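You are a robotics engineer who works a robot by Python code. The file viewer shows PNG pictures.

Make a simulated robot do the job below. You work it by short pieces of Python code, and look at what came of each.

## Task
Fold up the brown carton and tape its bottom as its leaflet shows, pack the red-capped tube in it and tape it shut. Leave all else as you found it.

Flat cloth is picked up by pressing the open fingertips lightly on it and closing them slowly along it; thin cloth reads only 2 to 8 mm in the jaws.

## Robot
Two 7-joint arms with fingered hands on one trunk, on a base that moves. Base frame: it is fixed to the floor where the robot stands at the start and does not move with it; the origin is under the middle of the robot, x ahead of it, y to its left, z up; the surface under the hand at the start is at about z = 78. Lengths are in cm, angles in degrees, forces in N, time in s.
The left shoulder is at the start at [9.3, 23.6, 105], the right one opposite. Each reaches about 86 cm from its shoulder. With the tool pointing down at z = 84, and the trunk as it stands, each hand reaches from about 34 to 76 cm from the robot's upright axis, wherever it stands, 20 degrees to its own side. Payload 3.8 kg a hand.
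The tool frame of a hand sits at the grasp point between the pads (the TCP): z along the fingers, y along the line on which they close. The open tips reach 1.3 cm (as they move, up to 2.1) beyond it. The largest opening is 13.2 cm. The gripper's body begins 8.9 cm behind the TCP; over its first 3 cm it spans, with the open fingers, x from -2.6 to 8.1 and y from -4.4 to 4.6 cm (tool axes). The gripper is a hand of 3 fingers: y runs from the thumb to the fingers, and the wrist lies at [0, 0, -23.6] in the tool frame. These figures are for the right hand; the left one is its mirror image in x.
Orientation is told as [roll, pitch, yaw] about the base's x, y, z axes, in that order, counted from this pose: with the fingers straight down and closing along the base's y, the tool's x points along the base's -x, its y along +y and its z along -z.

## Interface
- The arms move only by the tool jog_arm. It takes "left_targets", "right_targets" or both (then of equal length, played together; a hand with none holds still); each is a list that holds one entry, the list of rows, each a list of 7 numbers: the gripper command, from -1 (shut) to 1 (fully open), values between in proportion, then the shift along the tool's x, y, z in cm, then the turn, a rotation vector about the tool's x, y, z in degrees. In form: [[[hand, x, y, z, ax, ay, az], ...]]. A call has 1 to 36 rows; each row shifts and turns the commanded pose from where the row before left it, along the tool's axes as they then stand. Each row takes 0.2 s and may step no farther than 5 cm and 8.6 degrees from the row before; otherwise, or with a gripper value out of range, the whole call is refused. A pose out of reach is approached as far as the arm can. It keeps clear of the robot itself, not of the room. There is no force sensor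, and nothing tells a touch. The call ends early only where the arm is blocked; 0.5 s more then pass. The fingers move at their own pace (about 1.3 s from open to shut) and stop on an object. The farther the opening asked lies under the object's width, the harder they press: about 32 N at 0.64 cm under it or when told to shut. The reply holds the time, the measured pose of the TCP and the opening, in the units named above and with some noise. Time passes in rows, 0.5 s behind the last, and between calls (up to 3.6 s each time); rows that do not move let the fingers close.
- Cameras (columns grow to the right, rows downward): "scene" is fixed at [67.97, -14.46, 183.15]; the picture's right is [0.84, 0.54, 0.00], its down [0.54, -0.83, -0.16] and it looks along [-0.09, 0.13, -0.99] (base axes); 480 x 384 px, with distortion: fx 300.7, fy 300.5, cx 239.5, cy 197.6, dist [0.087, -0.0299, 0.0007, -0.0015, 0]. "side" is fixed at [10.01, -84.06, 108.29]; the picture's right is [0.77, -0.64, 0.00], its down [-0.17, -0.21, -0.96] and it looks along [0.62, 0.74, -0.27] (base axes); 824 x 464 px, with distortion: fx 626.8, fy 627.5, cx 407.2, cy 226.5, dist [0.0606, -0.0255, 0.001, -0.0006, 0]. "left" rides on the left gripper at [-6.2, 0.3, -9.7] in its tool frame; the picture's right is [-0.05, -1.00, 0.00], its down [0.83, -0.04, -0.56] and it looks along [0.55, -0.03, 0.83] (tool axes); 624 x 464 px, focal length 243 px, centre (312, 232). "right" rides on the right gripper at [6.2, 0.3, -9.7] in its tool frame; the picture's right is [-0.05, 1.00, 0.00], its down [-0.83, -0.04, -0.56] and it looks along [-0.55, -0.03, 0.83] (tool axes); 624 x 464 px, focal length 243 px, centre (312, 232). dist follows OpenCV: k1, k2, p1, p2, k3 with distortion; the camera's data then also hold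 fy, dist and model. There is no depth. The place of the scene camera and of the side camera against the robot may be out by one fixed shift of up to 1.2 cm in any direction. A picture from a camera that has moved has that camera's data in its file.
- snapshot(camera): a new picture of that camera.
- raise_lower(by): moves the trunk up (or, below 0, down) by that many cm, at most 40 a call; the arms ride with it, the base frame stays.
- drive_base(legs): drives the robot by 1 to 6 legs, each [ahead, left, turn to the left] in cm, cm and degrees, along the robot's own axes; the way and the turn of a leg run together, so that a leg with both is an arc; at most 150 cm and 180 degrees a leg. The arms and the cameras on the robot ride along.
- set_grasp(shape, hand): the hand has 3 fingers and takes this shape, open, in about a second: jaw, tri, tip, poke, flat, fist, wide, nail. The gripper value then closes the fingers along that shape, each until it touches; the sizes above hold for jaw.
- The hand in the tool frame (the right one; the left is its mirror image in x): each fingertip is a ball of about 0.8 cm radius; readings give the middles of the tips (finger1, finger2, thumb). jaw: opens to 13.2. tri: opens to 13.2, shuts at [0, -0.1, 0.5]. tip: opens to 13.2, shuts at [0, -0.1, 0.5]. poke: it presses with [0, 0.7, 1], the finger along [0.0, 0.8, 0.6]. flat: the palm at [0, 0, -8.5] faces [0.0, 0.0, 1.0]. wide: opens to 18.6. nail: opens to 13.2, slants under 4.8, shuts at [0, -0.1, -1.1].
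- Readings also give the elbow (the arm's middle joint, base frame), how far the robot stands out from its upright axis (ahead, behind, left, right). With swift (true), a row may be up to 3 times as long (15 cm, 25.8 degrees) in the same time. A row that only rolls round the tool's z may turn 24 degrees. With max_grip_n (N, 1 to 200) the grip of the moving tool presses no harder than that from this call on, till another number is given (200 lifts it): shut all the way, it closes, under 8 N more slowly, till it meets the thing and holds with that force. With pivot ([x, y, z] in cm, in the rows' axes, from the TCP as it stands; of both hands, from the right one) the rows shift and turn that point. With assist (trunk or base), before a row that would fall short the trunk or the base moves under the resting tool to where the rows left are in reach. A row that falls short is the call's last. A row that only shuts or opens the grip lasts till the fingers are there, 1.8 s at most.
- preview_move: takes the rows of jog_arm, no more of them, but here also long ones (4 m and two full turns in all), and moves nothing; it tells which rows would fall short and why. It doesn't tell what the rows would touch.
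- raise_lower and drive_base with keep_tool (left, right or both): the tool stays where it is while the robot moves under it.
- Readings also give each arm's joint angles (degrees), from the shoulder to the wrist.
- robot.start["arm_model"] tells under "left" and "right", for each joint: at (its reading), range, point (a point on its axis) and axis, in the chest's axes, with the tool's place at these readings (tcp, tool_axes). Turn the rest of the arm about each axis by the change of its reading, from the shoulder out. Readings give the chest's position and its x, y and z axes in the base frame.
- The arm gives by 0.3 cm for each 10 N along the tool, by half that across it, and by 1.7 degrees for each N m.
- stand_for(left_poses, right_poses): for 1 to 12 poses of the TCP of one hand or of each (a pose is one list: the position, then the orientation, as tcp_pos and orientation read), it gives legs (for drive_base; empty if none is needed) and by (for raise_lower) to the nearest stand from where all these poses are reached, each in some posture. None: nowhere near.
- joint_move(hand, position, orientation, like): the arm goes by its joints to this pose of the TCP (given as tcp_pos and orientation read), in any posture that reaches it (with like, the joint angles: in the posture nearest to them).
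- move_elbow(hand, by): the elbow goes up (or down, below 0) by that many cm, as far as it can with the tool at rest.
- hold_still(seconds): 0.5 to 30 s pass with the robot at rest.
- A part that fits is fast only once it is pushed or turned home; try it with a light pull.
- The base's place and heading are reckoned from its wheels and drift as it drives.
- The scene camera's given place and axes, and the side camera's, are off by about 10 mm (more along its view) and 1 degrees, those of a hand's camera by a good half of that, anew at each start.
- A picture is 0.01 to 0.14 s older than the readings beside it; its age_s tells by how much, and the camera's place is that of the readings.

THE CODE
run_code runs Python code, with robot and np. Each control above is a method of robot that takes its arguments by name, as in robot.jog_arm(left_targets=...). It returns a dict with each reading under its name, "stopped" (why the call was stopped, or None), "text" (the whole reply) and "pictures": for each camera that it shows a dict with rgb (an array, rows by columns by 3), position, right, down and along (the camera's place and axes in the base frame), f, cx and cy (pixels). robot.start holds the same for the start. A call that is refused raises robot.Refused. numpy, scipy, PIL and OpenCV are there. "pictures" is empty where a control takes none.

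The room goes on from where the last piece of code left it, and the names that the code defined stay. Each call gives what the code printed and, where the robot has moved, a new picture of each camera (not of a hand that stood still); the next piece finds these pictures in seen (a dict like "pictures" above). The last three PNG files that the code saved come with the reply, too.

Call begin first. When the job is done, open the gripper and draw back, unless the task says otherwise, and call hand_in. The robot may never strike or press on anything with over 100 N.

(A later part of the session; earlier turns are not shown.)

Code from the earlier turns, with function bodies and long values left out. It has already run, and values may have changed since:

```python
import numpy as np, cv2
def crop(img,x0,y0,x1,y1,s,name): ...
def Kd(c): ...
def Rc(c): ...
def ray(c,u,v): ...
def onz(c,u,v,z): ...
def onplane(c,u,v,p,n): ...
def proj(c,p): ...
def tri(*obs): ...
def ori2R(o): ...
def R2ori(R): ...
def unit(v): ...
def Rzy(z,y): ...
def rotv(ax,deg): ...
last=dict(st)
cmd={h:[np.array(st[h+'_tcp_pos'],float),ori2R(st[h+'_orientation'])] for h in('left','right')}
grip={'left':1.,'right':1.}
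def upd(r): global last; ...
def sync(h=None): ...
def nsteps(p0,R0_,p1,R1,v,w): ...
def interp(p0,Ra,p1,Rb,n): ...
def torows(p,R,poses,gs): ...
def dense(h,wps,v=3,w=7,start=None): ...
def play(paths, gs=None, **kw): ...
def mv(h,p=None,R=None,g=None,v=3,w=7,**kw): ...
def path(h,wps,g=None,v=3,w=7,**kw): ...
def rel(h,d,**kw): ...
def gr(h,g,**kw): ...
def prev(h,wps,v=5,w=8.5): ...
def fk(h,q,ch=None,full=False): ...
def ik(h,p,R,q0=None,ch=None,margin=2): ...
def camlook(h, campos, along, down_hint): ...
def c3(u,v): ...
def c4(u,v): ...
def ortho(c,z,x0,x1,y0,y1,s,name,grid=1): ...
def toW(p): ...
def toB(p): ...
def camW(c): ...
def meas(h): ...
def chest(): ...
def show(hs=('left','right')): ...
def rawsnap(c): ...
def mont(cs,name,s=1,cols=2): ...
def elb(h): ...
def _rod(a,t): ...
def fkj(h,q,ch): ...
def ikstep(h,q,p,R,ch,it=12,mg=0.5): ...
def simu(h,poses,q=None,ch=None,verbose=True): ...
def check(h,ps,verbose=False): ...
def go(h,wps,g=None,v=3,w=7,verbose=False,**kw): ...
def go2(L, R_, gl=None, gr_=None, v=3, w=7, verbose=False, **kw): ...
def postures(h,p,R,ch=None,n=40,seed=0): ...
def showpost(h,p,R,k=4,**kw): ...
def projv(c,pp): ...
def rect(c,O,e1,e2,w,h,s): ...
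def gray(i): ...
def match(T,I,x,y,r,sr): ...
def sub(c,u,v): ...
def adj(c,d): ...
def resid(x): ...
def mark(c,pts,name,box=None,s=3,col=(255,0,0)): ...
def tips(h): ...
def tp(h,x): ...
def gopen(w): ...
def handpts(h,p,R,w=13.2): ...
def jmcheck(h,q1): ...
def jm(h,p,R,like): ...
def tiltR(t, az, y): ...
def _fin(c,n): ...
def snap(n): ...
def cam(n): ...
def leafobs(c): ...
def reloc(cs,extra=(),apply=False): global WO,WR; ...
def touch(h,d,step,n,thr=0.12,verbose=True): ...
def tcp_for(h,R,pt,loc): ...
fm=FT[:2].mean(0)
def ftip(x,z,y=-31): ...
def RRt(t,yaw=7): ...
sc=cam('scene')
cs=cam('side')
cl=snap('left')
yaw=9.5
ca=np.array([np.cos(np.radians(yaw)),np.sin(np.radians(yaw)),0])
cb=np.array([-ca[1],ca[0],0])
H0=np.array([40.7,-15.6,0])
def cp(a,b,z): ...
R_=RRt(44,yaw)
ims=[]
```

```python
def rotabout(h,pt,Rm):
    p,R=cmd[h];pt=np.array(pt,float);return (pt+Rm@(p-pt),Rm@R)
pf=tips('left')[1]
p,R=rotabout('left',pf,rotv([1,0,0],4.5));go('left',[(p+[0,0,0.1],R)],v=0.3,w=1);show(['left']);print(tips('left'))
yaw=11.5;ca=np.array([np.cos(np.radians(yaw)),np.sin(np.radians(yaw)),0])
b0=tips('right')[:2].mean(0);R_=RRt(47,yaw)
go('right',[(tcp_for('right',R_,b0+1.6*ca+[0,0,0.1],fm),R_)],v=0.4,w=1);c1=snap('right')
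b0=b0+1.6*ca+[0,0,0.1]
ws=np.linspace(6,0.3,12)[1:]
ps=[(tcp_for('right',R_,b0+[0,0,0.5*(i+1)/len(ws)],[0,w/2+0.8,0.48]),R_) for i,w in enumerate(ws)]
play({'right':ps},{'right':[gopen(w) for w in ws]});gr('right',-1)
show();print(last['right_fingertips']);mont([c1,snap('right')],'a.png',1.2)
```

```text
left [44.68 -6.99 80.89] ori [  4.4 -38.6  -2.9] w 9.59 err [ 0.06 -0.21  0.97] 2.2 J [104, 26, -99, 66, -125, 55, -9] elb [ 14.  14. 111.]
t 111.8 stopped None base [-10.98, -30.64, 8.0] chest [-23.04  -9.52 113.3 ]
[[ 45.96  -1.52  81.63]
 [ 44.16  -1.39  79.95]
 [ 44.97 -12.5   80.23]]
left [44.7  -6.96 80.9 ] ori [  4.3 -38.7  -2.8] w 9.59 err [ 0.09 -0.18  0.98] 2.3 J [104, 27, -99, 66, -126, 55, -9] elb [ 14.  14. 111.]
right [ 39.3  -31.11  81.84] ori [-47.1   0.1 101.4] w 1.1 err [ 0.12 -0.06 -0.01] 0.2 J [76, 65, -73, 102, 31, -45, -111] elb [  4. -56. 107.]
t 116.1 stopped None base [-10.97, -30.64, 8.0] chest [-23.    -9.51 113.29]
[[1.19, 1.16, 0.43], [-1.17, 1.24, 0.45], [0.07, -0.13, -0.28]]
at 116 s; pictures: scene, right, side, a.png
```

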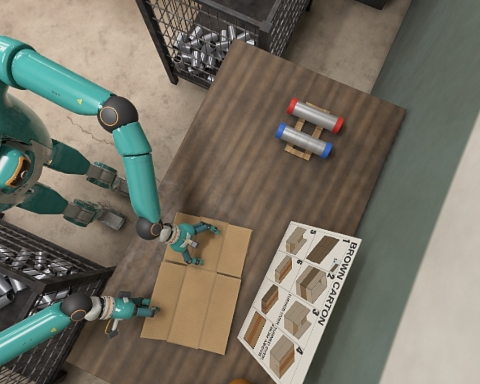

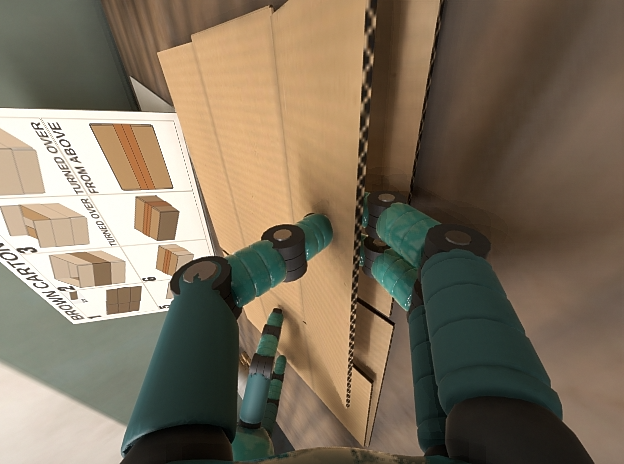

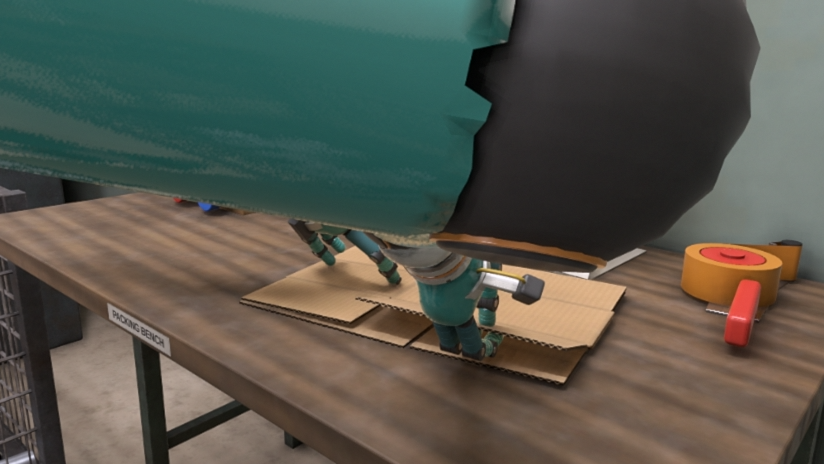

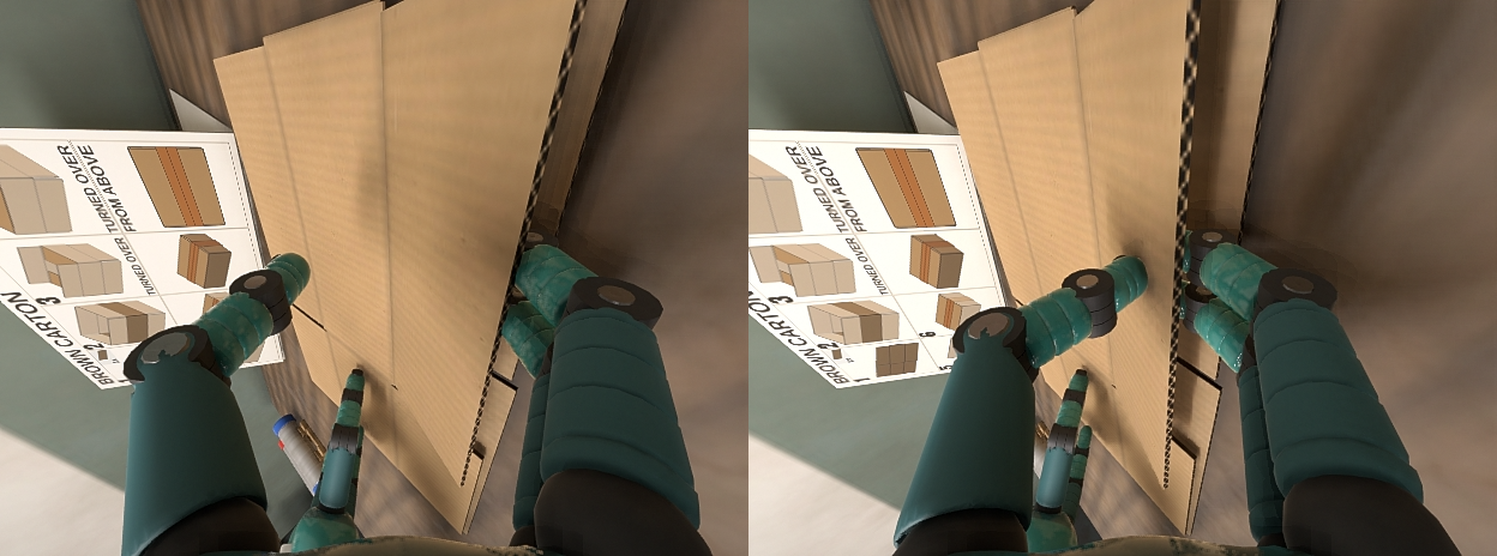

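```python
go('left',[(cmd['left'][0]+[-1,0,4],None),(cmd['left'][0]+[-6,6,14],None)],v=1.5)
p,R=cmd['right'];Rz=rotv([0,0,1],-11.5)
go('right',[(p+[-1.5,0,0.5],rotv([0,0,1],-3)@R),([35.5,-31,82.4],Rz@R)],v=0.6,w=1.5)
show();print(last['right_fingertips'])
ims=[]
for sh in('flat','fist','poke','tip'):
    upd(robot.set_grasp(shape=sh,hand='left'));print(sh,last['left_fingertips'],last['left_width'])
    ims.append(mark(snap('scene'),[],None,(130,150,250,270),4));ims.append(mark(snap('left'),[],None,(80,0,544,464),1))
mont(ims,'a.png',0.8,4)
```

```text
left [38.5  -0.79 93.79] ori [  6.9 -37.9  -4.4] w 9.6 err [-0.11 -0.01 -0.13] 0.2 J [116, 47, -96, 97, -119, 68, -6] elb [ 12.  23. 121.]
right [ 35.66 -31.06  82.5 ] ori [-46.9   0.   90. ] w 1.12 err [ 0.16 -0.06  0.1 ] 0.1 J [73, 64, -71, 111, 24, -62, -98] elb [  4. -56. 106.]
t 121.9 stopped None base [-10.97, -30.64, 8.0] chest [-22.89  -9.47 113.59]
[[1.19, 1.16, 0.43], [-1.17, 1.24, 0.45], [0.0, -0.02, -0.36]]
flat [[-1.25, 2.45, 1.66], [1.16, 2.44, 1.6], [-0.03, 2.17, 0.15]] 0.01
fist [[-1.18, -3.57, -7.42], [1.15, -3.58, -7.43], [0.01, 0.79, -0.34]] 0.01
poke [[-1.2, -1.55, -4.35], [1.2, -1.53, -4.46], [0.03, 4.08, -2.17]] 0.01
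tip [[-1.16, 6.64, 0.89], [1.18, 6.47, 0.84], [0.1, -6.24, 0.88]] 13.11
at 126 s; pictures: scene, right, left, side, a.png
```

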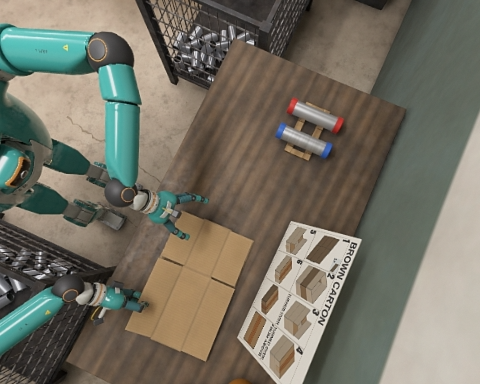

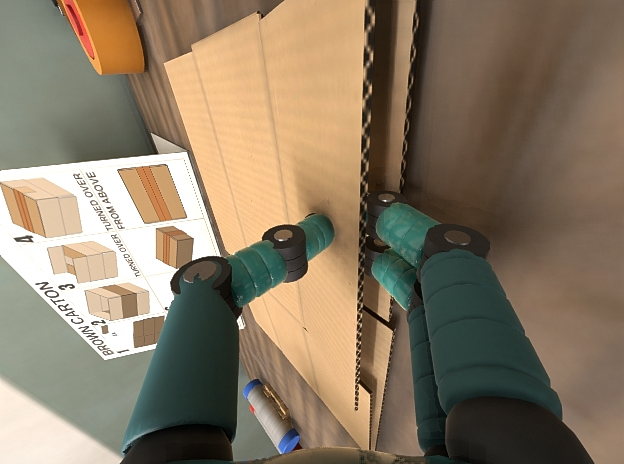

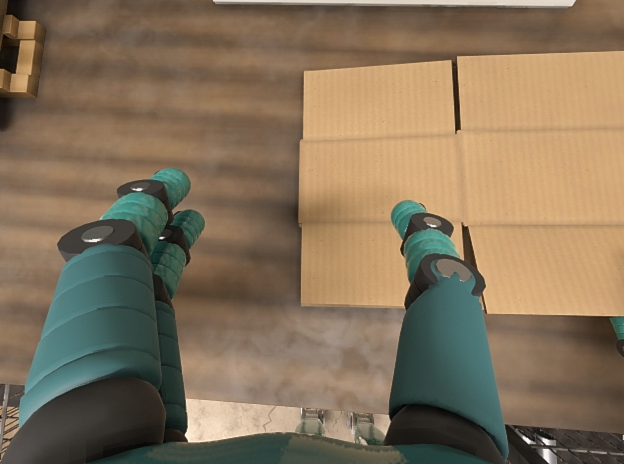

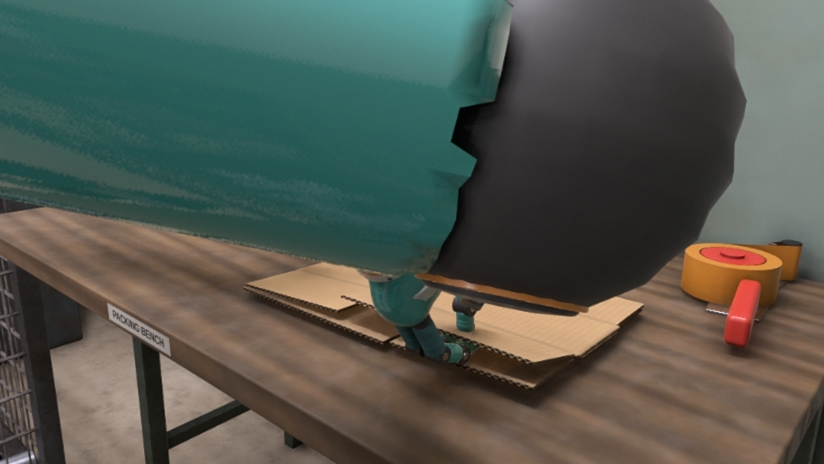

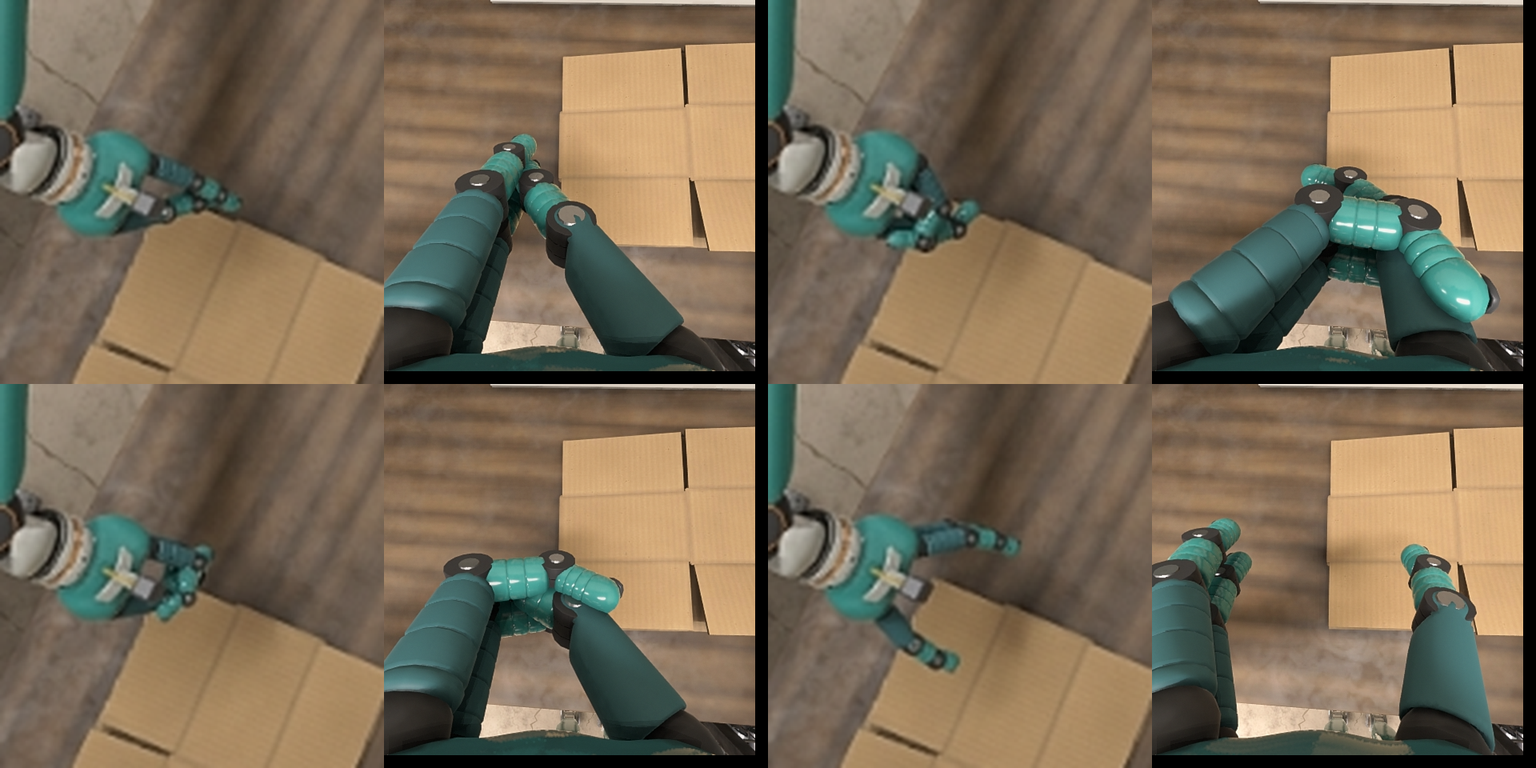

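```python
upd(robot.set_grasp(shape='jaw',hand='left'));grip['left']=1.
pv,Rv=camlook('left',[14,-4,98],[1,-0.55,-0.6],[0,0,-1]);print(pv,R2ori(Rv))
go('left',[(pv,Rv)],verbose=True)
go('right',[([35.8,-30.8,87.4],RRt(55,0))],v=0.6,w=1.5,verbose=True)
show();print(last['right_fingertips'])
```

```text
[23.03 -8.95 92.84] [153.66 -83.29 177.66]
sim left maxerr 5.70 min elbow z 118 min wrist z 93 end elbow [  7.  -4. 122.] qend [ 135.   -4. -146.  126. -164.  114.   85.] margins [25. 19.  0. 17.  0.  0. 87.]
NOT MOVED
sim right maxerr 0.01 min elbow z 107 min wrist z 99 end elbow [  3. -57. 107.] qend [ 73.  67. -69. 117.  17. -66. -94.] margins [ 97.  80.  77.  27. 141.  49.  75.]
left [38.51 -0.78 93.79] ori [  6.9 -37.9  -4.4] w 13.14 err [-0.11 -0.   -0.13] 0.2 J [116, 47, -96, 97, -119, 68, -6] elb [ 12.  23. 121.]
right [ 35.96 -30.93  87.56] ori [-54.9   0.2  90.1] w 0.99 err [ 0.16 -0.13  0.16] 0.2 J [73, 66, -68, 117, 17, -66, -94] elb [  2. -57. 107.]
t 129.2 stopped None base [-10.97, -30.64, 8.0] chest [-22.87  -9.46 113.59]
[[1.15, 1.08, 0.32], [-1.18, 1.36, 0.49], [0.05, -0.02, -0.17]]
at 129 s; pictures: scene, right, side
```

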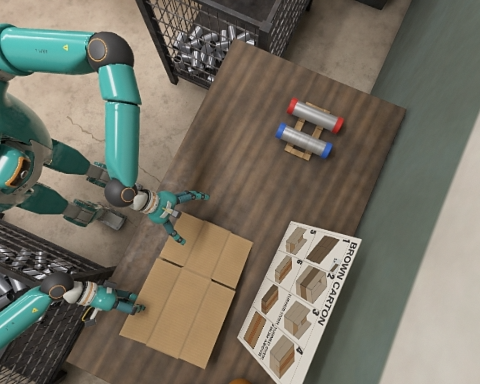

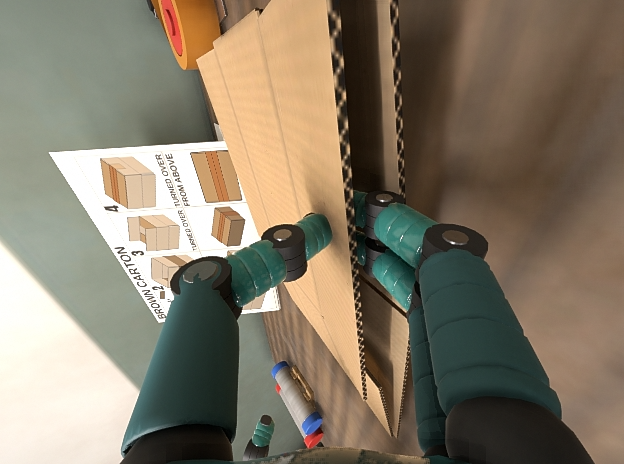

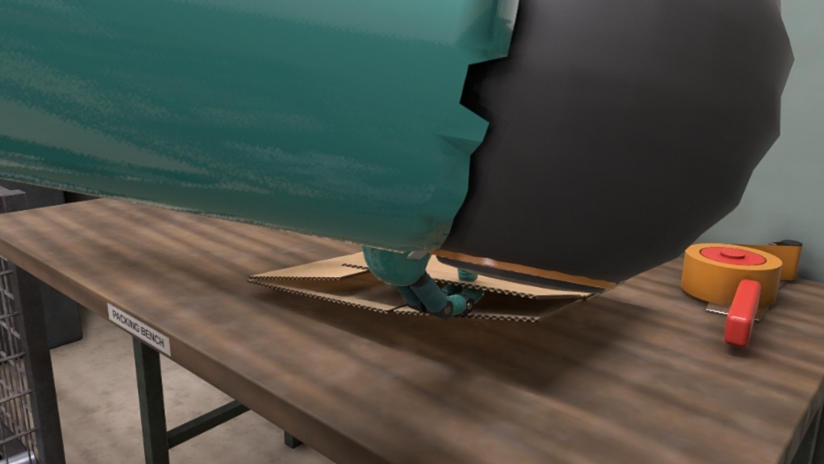

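```python
go('right',[([35.6,-31,82.6],RRt(48,0))],v=0.8,w=2)
upd(robot.set_grasp(shape='flat',hand='left'));grip['left']=1.
FTl=np.array(last['left_fingertips']);fl=FTl[:2].mean(0);print(FTl)
def LLt(t,az=-12): return tiltR(t,az,[0,0,-1])
RL=LLt(68)
pl=tcp_for('left',RL,[27,-15,84],fl)
o=showpost('left',pl,RL,k=5,n=60)
o2=showpost('left',tcp_for('left',RL,[36,-17,79],fl),RL,k=5,n=60)
simu('left',dense('left',[(pl+[0,4,6],RL),(pl,RL)]));
```

```text
[[-1.18  2.41  1.59]
 [ 1.25  2.55  1.62]
 [ 0.04  2.2   0.18]]
  margin 26 [ 70.  26. -74. 114. -13. -89. -96.] elbow [ 7. 20. 95.] wrist [  5. -10.  96.]
  margin 24 [ 78.  28. -82. 114.  -9. -91. -87.] elbow [ 9. 19. 98.] wrist [  5. -10.  96.]
  margin 24 [ 106.   25. -109.  114.    8.  -91.  -56.] elbow [ 14.  13. 112.] wrist [  5. -10.  96.]
  margin 24 [ 80.  28. -84. 114.  -7. -91. -85.] elbow [ 10.  19. 100.] wrist [  5. -10.  96.]
  margin 23 [  98.   27. -101.  114.    3.  -92.  -65.] elbow [ 13.  16. 108.] wrist [  5. -10.  96.]
  margin 44 [ 73.  21. -75.  90. -12. -70. -91.] elbow [ 8. 17. 95.] wrist [ 14. -12.  91.]
  margin 43 [ 70.  20. -71.  90. -14. -69. -95.] elbow [ 7. 17. 94.] wrist [ 14. -12.  91.]
  margin 43 [ 69.  20. -69.  90. -15. -69. -97.] elbow [ 7. 17. 94.] wrist [ 14. -12.  91.]
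  margin 42 [  96.   22. -103.   90.    2.  -73.  -64.] elbow [ 13.  13. 106.] wrist [ 14. -12.  91.]
  margin 42 [  97.   22. -105.   90.    3.  -72.  -62.] elbow [ 13.  13. 107.] wrist [ 14. -12.  91.]
sim left maxerr 0.02 min elbow z 111 min wrist z 96 end elbow [ 13.   8. 118.] qend [ 118.   19. -121.  114. -164.   87.  140.] margins [47. 42. 26. 19.  0. 27. 32.]
at 132 s; pictures: scene, right, left, side
```

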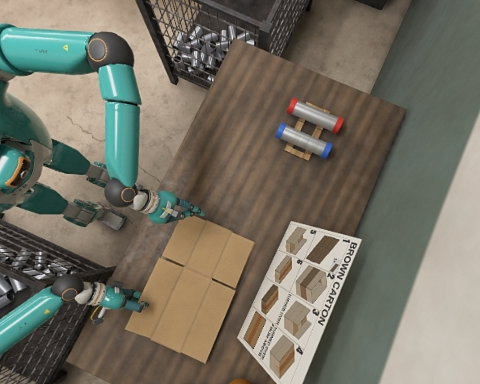

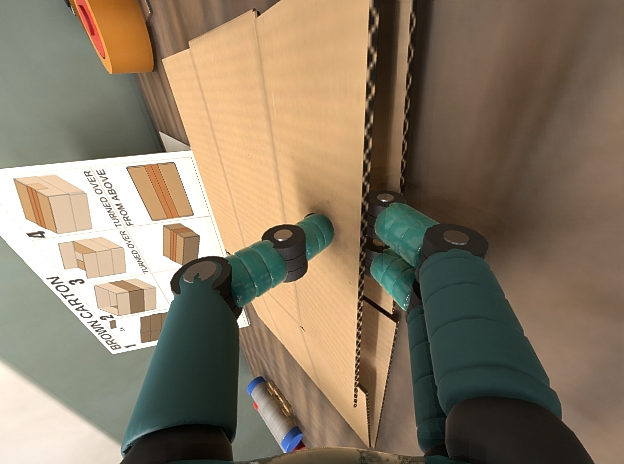

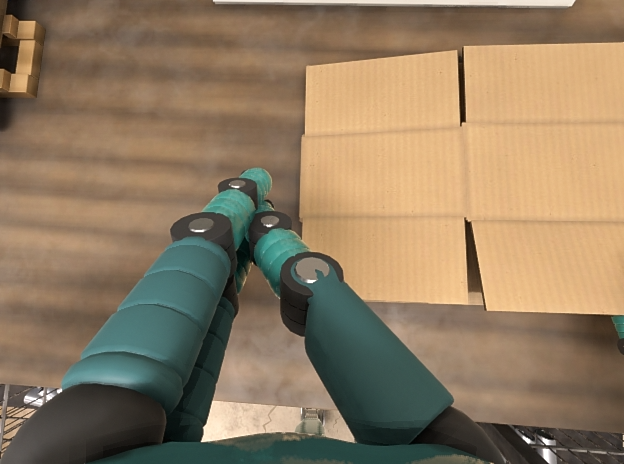

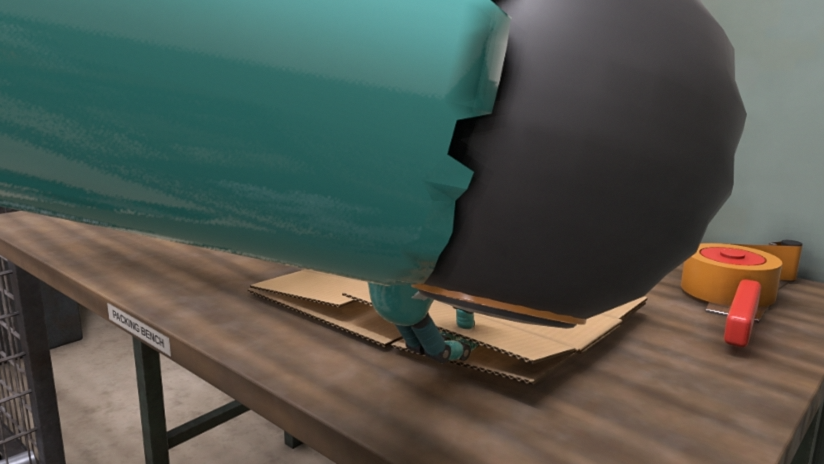

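```python
go('left',[([36,6,101],None)])
ph=tcp_for('left',RL,[30,-2,96],fl)
q,e,_=ikstep('left',[105,35,-105,118,5,-90,-58],ph,RL,chest(),it=60);print(q,e)
A,E=jmcheck('left',q)
if A[:,2].min()>86 and A[:,1].min()>-20:
    jm('left',ph,RL,q);show(['left'])
    go('left',[(tcp_for('left',RL,[27.5,-16.5,82],fl),RL)],v=2,verbose=True);show(['left'])
```

```text
[ 114.12   58.03 -105.31  133.89   11.69  -77.46  -65.08] 0.002872846319393824
jm left hand box [ 13. -23.  91.] [ 38.  14. 116.] elbow minz 122 wrist minz 108
at 133 s; pictures: scene, left, side
```

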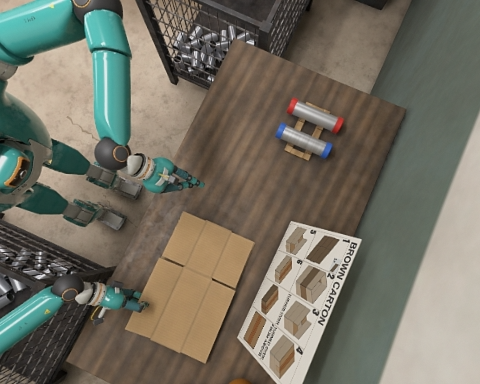

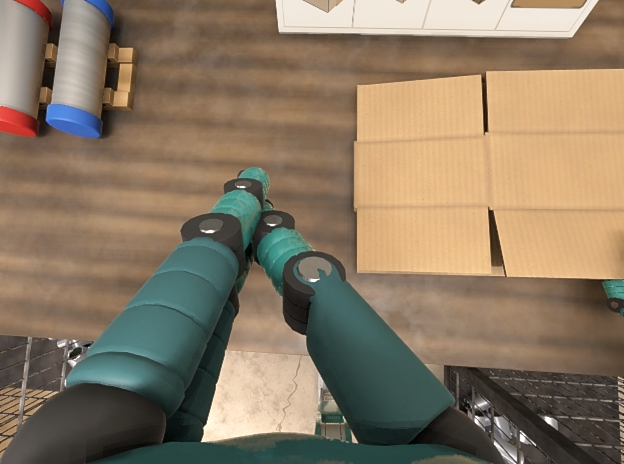

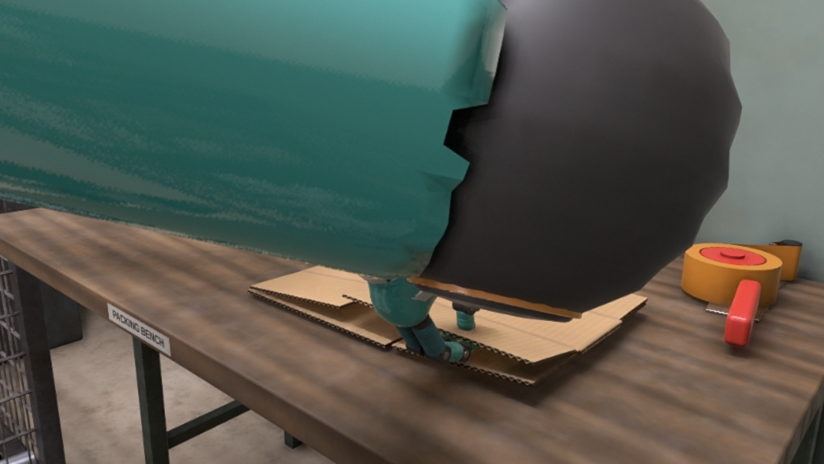

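```python
go('left',[([38,14,101],None)])
ph=tcp_for('left',RL,[32,6,96],fl)
q,e,_=ikstep('left',q,ph,RL,chest(),it=60);print(q,e)
A,E=jmcheck('left',q)
if A[:,2].min()>86 and A[:,1].min()>-19:
    jm('left',ph,RL,q);show(['left'])
    go('left',[(tcp_for('left',RL,[28,-10,88],fl),RL),(tcp_for('left',RL,[27.5,-16.5,82],fl),RL)],v=2,verbose=True);show(['left'])
```

```text
[ 112.96   73.32 -109.39  133.98    5.26  -63.35  -67.47] 7.40918887111948e-05
jm left hand box [ 17. -14.  91.] [ 40.  23. 116.] elbow minz 122 wrist minz 108
left [31.42  6.15 98.9 ] ori [-67.9  -0.2  78. ] w 0.0 err [-0.04  0.   -0.  ] 0.2 J [112, 74, -107, 135, 6, -64, -70] elb [  4.  37. 122.]
t 138.0 stopped None base [-10.97, -30.64, 8.0] chest [-22.98  -9.55 113.42]
sim left maxerr 0.00 min elbow z 108 min wrist z 94 end elbow [ 13.  13. 108.] qend [  99.   23. -104.  109.    4.  -90.  -62.] margins [ 59.  46.  41.   9. 158.  25. 104.]
left [ 27.19 -16.34  85.01] ori [-68.   -0.2  78. ] w 0.0 err [0.22 0.01 0.11] 0.2 J [98, 24, -103, 109, 4, -90, -63] elb [ 13.  14. 108.]
t 141.5 stopped None base [-10.97, -30.64, 8.0] chest [-22.97  -9.55 113.4 ]
at 141 s; pictures: scene, left, side
```

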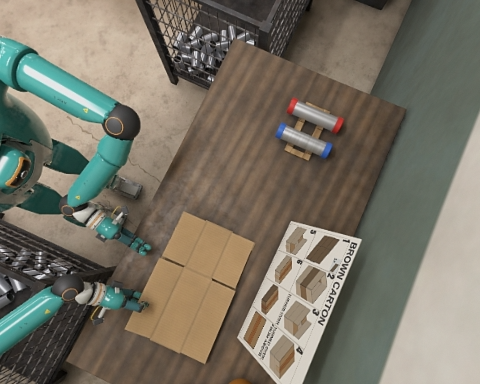

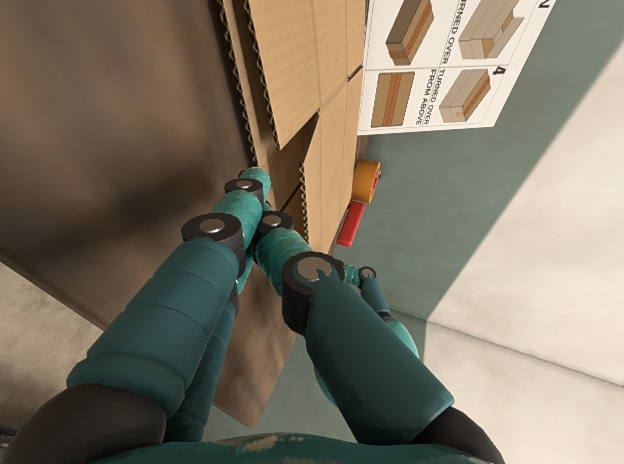

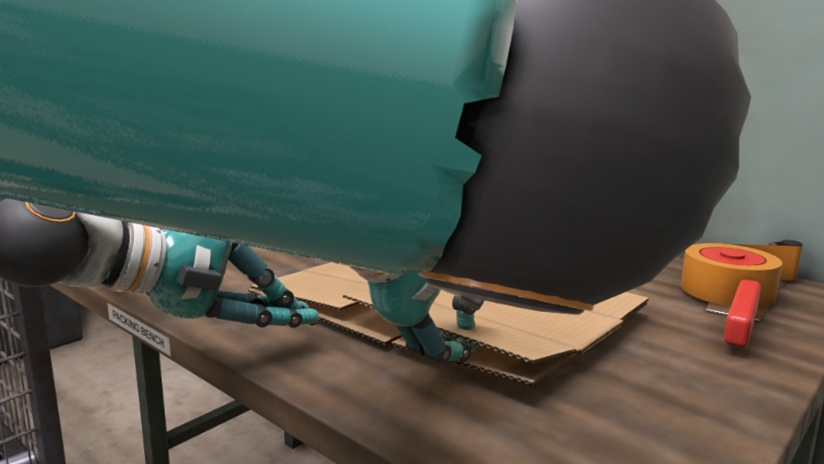

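```python
cl=cam('left');cs=cam('side');cr=snap('right')
print('top short R',tri((cl,278,149),(cs,342,306)))
print('top long L',tri((cl,303,164),(cs,344,294.5)))
print('bottom long R',onz(cs,387,345,78.3),tri((cs,387,345),(cr,393,320)))
a=mark(cl,[],None,(200,60,380,260),4);b=mark(cs,[],None,(290,270,440,370),6);mont([a,b],'a.png')
```

```text
top short R (array([ 32.9 , -15.86,  80.9 ]), [0.15, 0.15])
top long L (array([ 32.69, -16.54,  82.68]), [0.0, 0.0])
bottom long R [ 33.44 -22.35  78.3 ] (array([ 32.38, -23.36,  79.01]), [0.02, 0.02])
at 141 s; pictures: a.png
```

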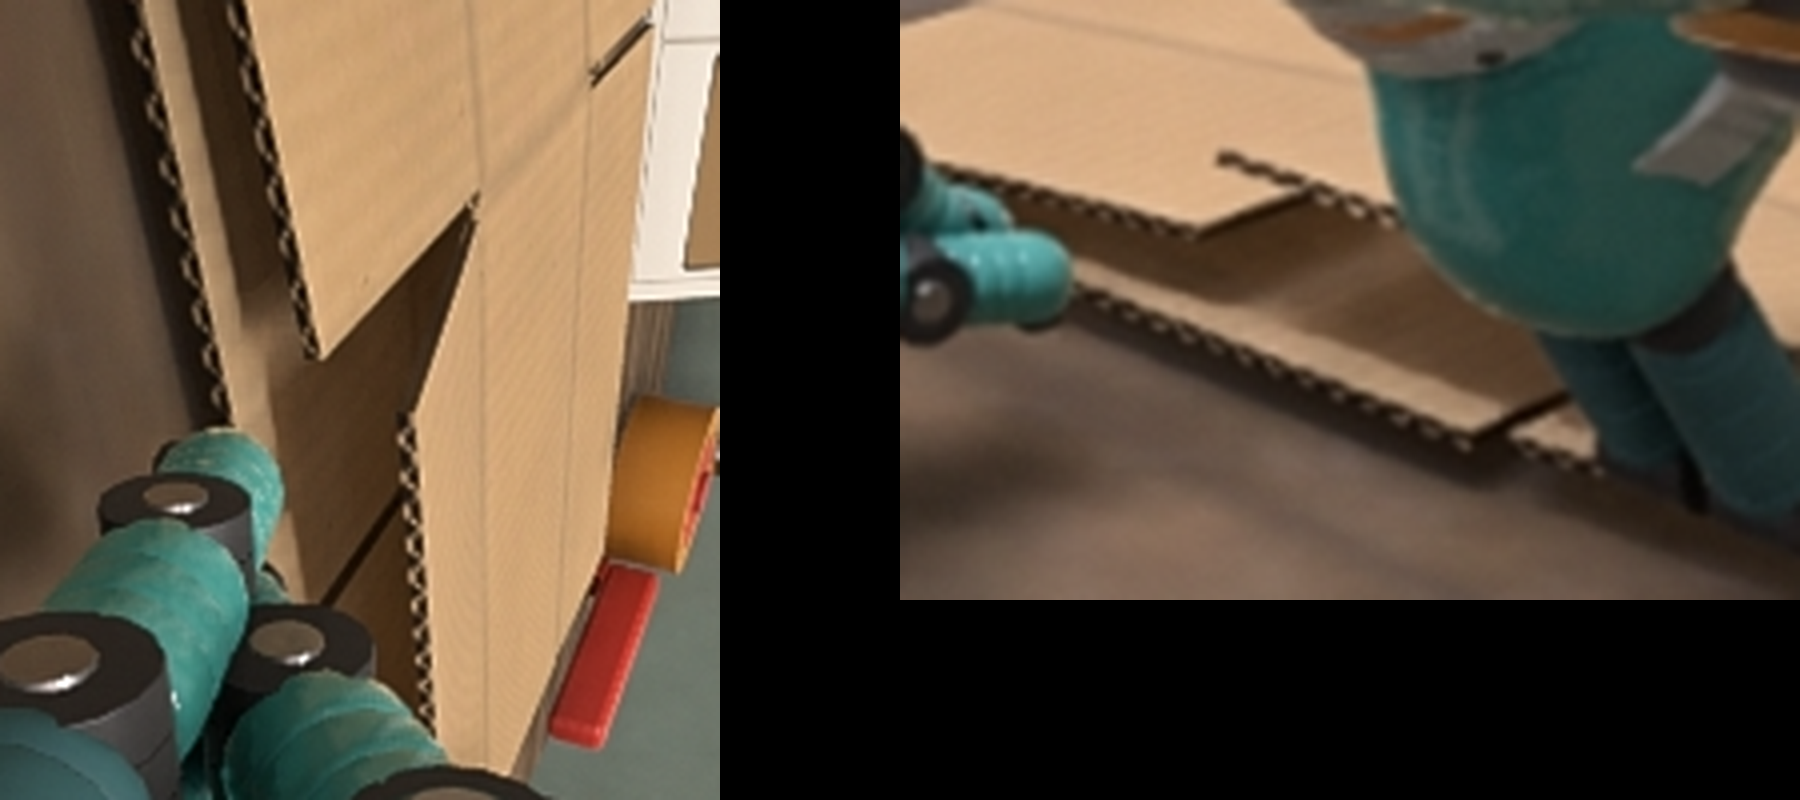

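```python
def lt(x,y,z,R=None): 
    R=RL if R is None else R; return (tcp_for('left',R,[x,y,z],fl),R)
go('left',[lt(30.5,-19.6,80.4),lt(33,-19.6,80.2),lt(34.4,-19.6,79.4)],v=0.8)
for i in range(3):
    rel('left',[0,0,-0.22]);print(meas('left')[0]-cmd['left'][0],tips('left').ravel())
c1=snap('left')
# arc of the upper panel
th0=np.degrees(np.arcsin(2.2/16.7));pr0=cmd['right'][0].copy()
def arc(th,dz=0,dx=0): return pr0+np.array([dx,16.7*(np.cos(np.radians(th0))-np.cos(np.radians(th))),16.7*(np.sin(np.radians(th))-np.sin(np.radians(th0)))+dz])
go('right',[(arc(15,0.7,0.3),RRt(50,0)),(arc(25,1.5,0.7),RRt(52,0))],v=0.6,w=1.5)
show();mont([c1,snap('left')],'a.png')
```

```text
[-0.06  0.13  0.03] [ 34.57 -18.23  79.23  34.07 -20.65  79.14  33.01 -19.12  80.02]
[-0.11  0.14  0.12] [ 34.54 -18.23  79.17  34.14 -20.57  79.21  32.96 -19.11  79.89]
[0.06 0.02 0.24] [ 34.74 -18.3   79.08  34.35 -20.75  79.16  33.14 -19.24  79.79]
left [ 34.01 -19.54  81.9 ] ori [-68.2   0.   77.9] w 0.0 err [ 0.15 -0.09  0.26] 0.2 J [97, 18, -103, 89, 3, -75, -64] elb [ 13.  11. 106.]
right [ 36.53 -29.63  89.07] ori [-51.7  -0.2  89.9] w 0.99 err [ 0.23 -0.05  0.11] 0.4 J [78, 66, -68, 116, 25, -68, -96] elb [  4. -56. 109.]
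t 149.5 stopped None base [-10.97, -30.64, 8.0] chest [-22.97  -9.54 113.37]
at 149 s; pictures: scene, right, left, side, a.png
```

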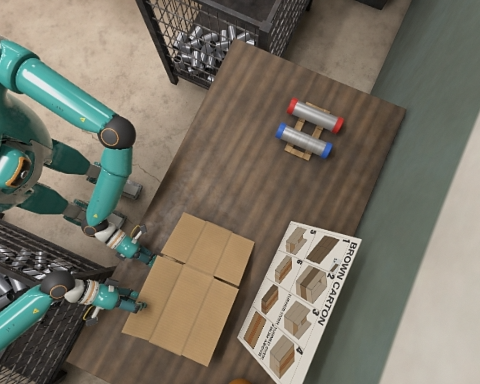

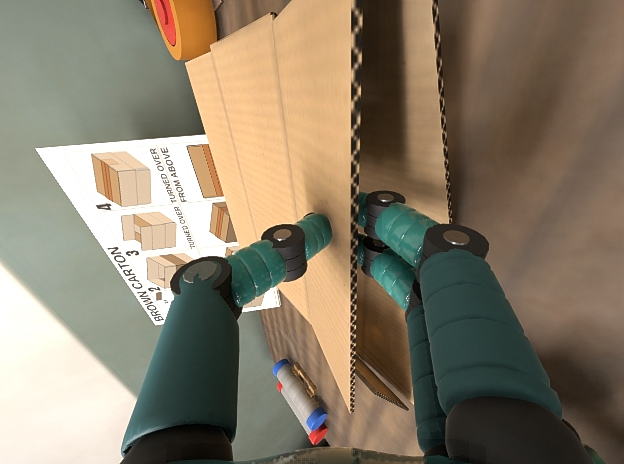

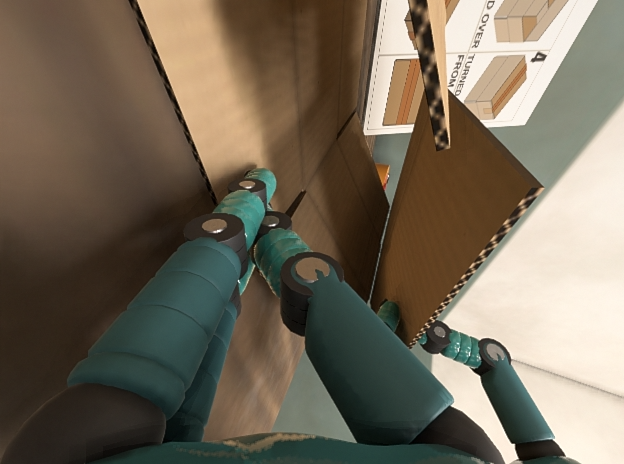

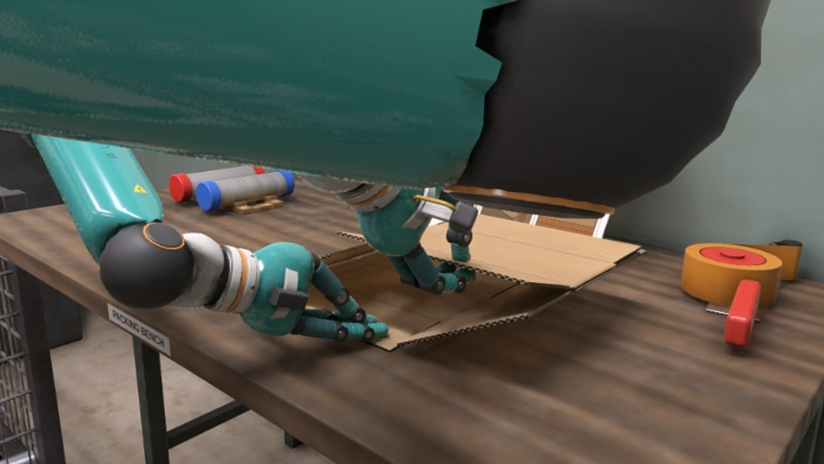

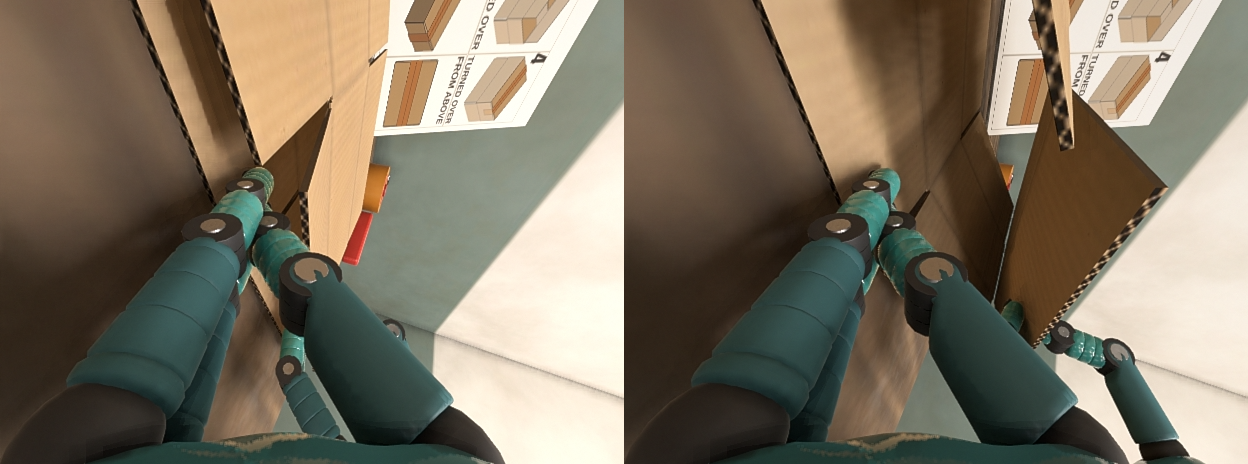

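```python
go('right',[(arc(t,1.6,0.7),RRt(54,0)) for t in (35,45,55)],v=0.7,w=1.5,verbose=True)
show();print(last['right_fingertips']);mont([snap('left')],'a.png',1.3,1)
```

```text
sim right maxerr 0.01 min elbow z 109 min wrist z 104 end elbow [  7. -52. 111.] qend [ 86.  60. -66. 118.  30. -79. -97.] margins [ 84.  82.  79.  26. 134.  36.  75.]
left [ 33.96 -19.55  81.91] ori [-68.2   0.   77.9] w 0.0 err [ 0.1  -0.1   0.27] 0.2 J [97, 18, -103, 89, 3, -75, -64] elb [ 13.  11. 106.]
right [ 36.44 -24.25  95.86] ori [-53.8   0.   90. ] w 0.99 err [ 0.14 -0.22  0.18] 0.2 J [86, 60, -66, 118, 30, -78, -97] elb [  8. -53. 110.]
t 153.0 stopped None base [-10.97, -30.64, 8.0] chest [-22.88  -9.66 113.45]
[[1.22, 1.21, 0.38], [-1.16, 1.25, 0.48], [-0.04, -0.13, -0.22]]
at 153 s; pictures: scene, right, side, a.png
```

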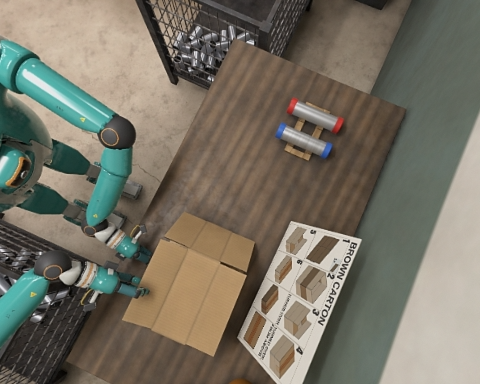

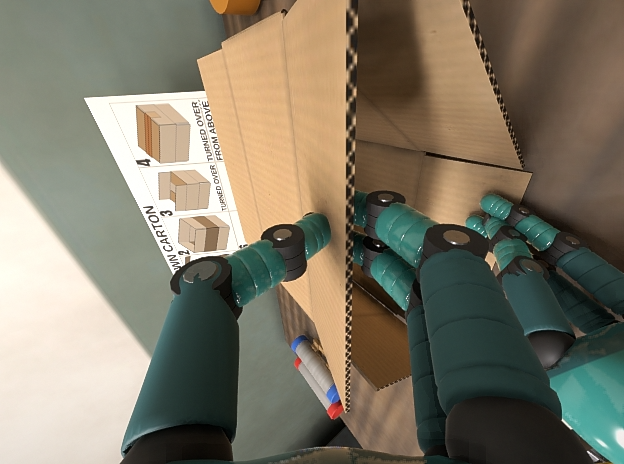

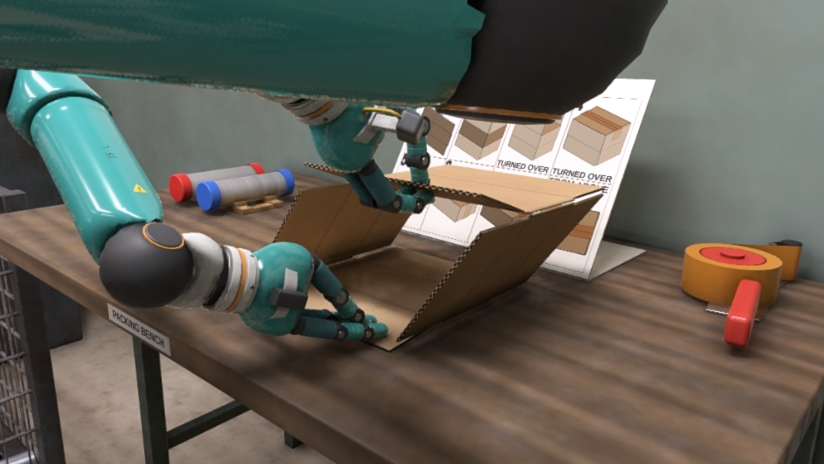

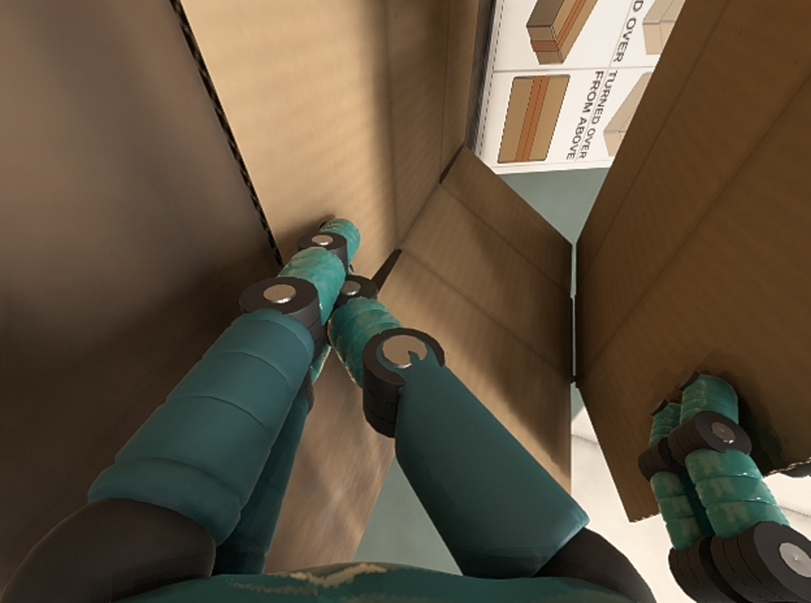

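```python
go('right',[(arc(t,1.4,0.7),RRt(56,0)) for t in (65,75,85,95,103)],v=0.7,w=1.5,verbose=True)
show();print(last['right_fingertips']);mont([snap('left')],'a.png',1.3,1)
```

```text
sim right maxerr 0.02 min elbow z 110 min wrist z 110 end elbow [ 13. -40. 110.] qend [ 95.  38. -69. 107.  27. -91. -93.] margins [ 75.  61.  78.  26. 135.  24.  75.]
left [ 34.05 -19.4   81.9 ] ori [-68.2  -0.2  78.1] w 0.0 err [0.19 0.05 0.26] 0.3 J [97, 18, -103, 89, 4, -75, -64] elb [ 13.  11. 106.]
right [ 36.46 -10.9   98.06] ori [-55.8   0.1  90. ] w 0.99 err [ 0.16 -0.21 -0.01] 0.2 J [95, 38, -68, 107, 27, -90, -94] elb [ 13. -41. 110.]
t 158.3 stopped None base [-10.97, -30.64, 8.0] chest [-22.9   -9.66 113.45]
[[1.22, 1.21, 0.38], [-1.16, 1.25, 0.48], [-0.04, -0.13, -0.22]]
at 158 s; pictures: scene, right, side, a.png
```

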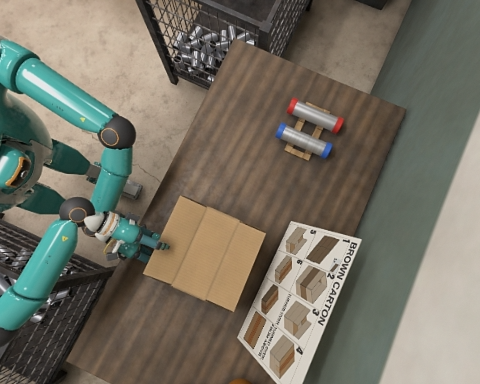

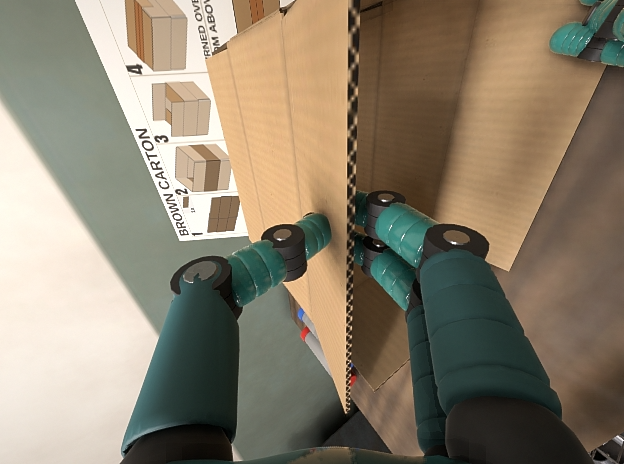

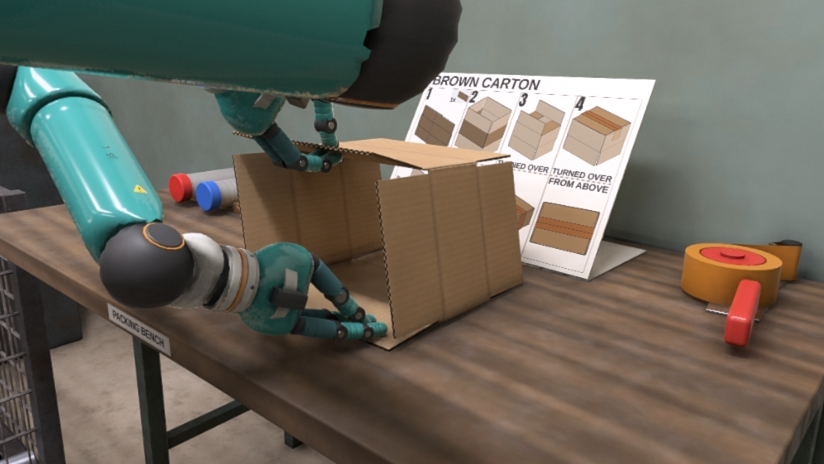

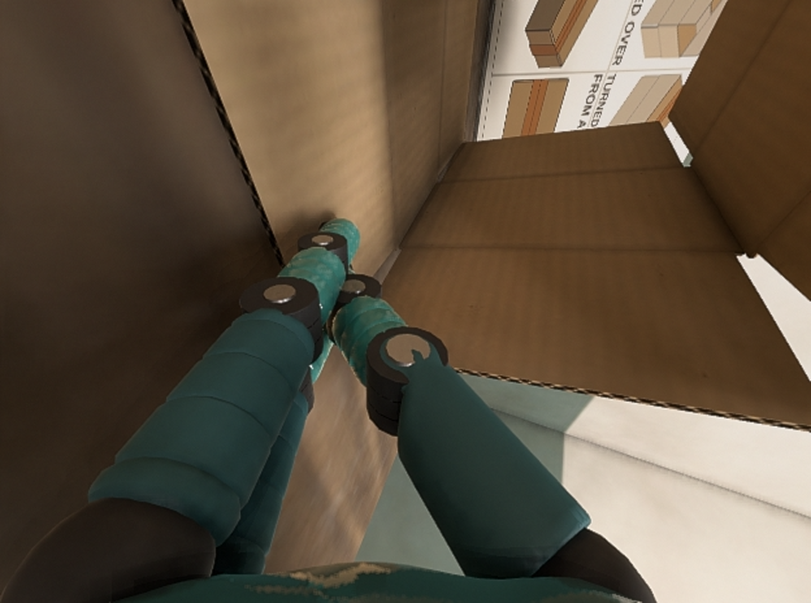

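```python
go('right',[(arc(t,1.1,0.7),RRt(56,0)) for t in (110,116,122)],v=0.7,w=1.5,verbose=True)
s1=snap('side');robot.hold_still(seconds=2)
go('right',[(arc(t,0.9,0.6),RRt(56,0)) for t in (110,100,90)],v=0.9,w=1.5)
s2=snap('side')
rel('left',[0,0,1.2],v=0.3)
s3=snap('side')
mont([mark(s,[],None,(200,110,600,370),1.8) for s in (s1,s2,s3)],'a.png',1,2);show()
```

```text
sim right maxerr 0.01 min elbow z 109 min wrist z 109 end elbow [ 13. -35. 109.] qend [ 96.  28. -71.  99.  24. -90. -92.] margins [ 74.  51.  76.  38. 137.  24.  79.]
left [ 33.86 -19.54  82.83] ori [-67.9  -0.2  78. ] w 0.0 err [-0.   -0.09 -0.01] 0.2 J [98, 19, -102, 90, 5, -76, -65] elb [ 13.  11. 107.]
right [ 36.42 -14.57  98.05] ori [-56.    0.1  89.9] w 0.99 err [ 0.22 -0.12  0.05] 0.2 J [93, 44, -67, 112, 28, -89, -94] elb [ 12. -44. 110.]
t 166.8 stopped None base [-10.97, -30.64, 8.0] chest [-22.86  -9.66 113.46]
at 167 s; pictures: scene, right, left, side, a.png
```

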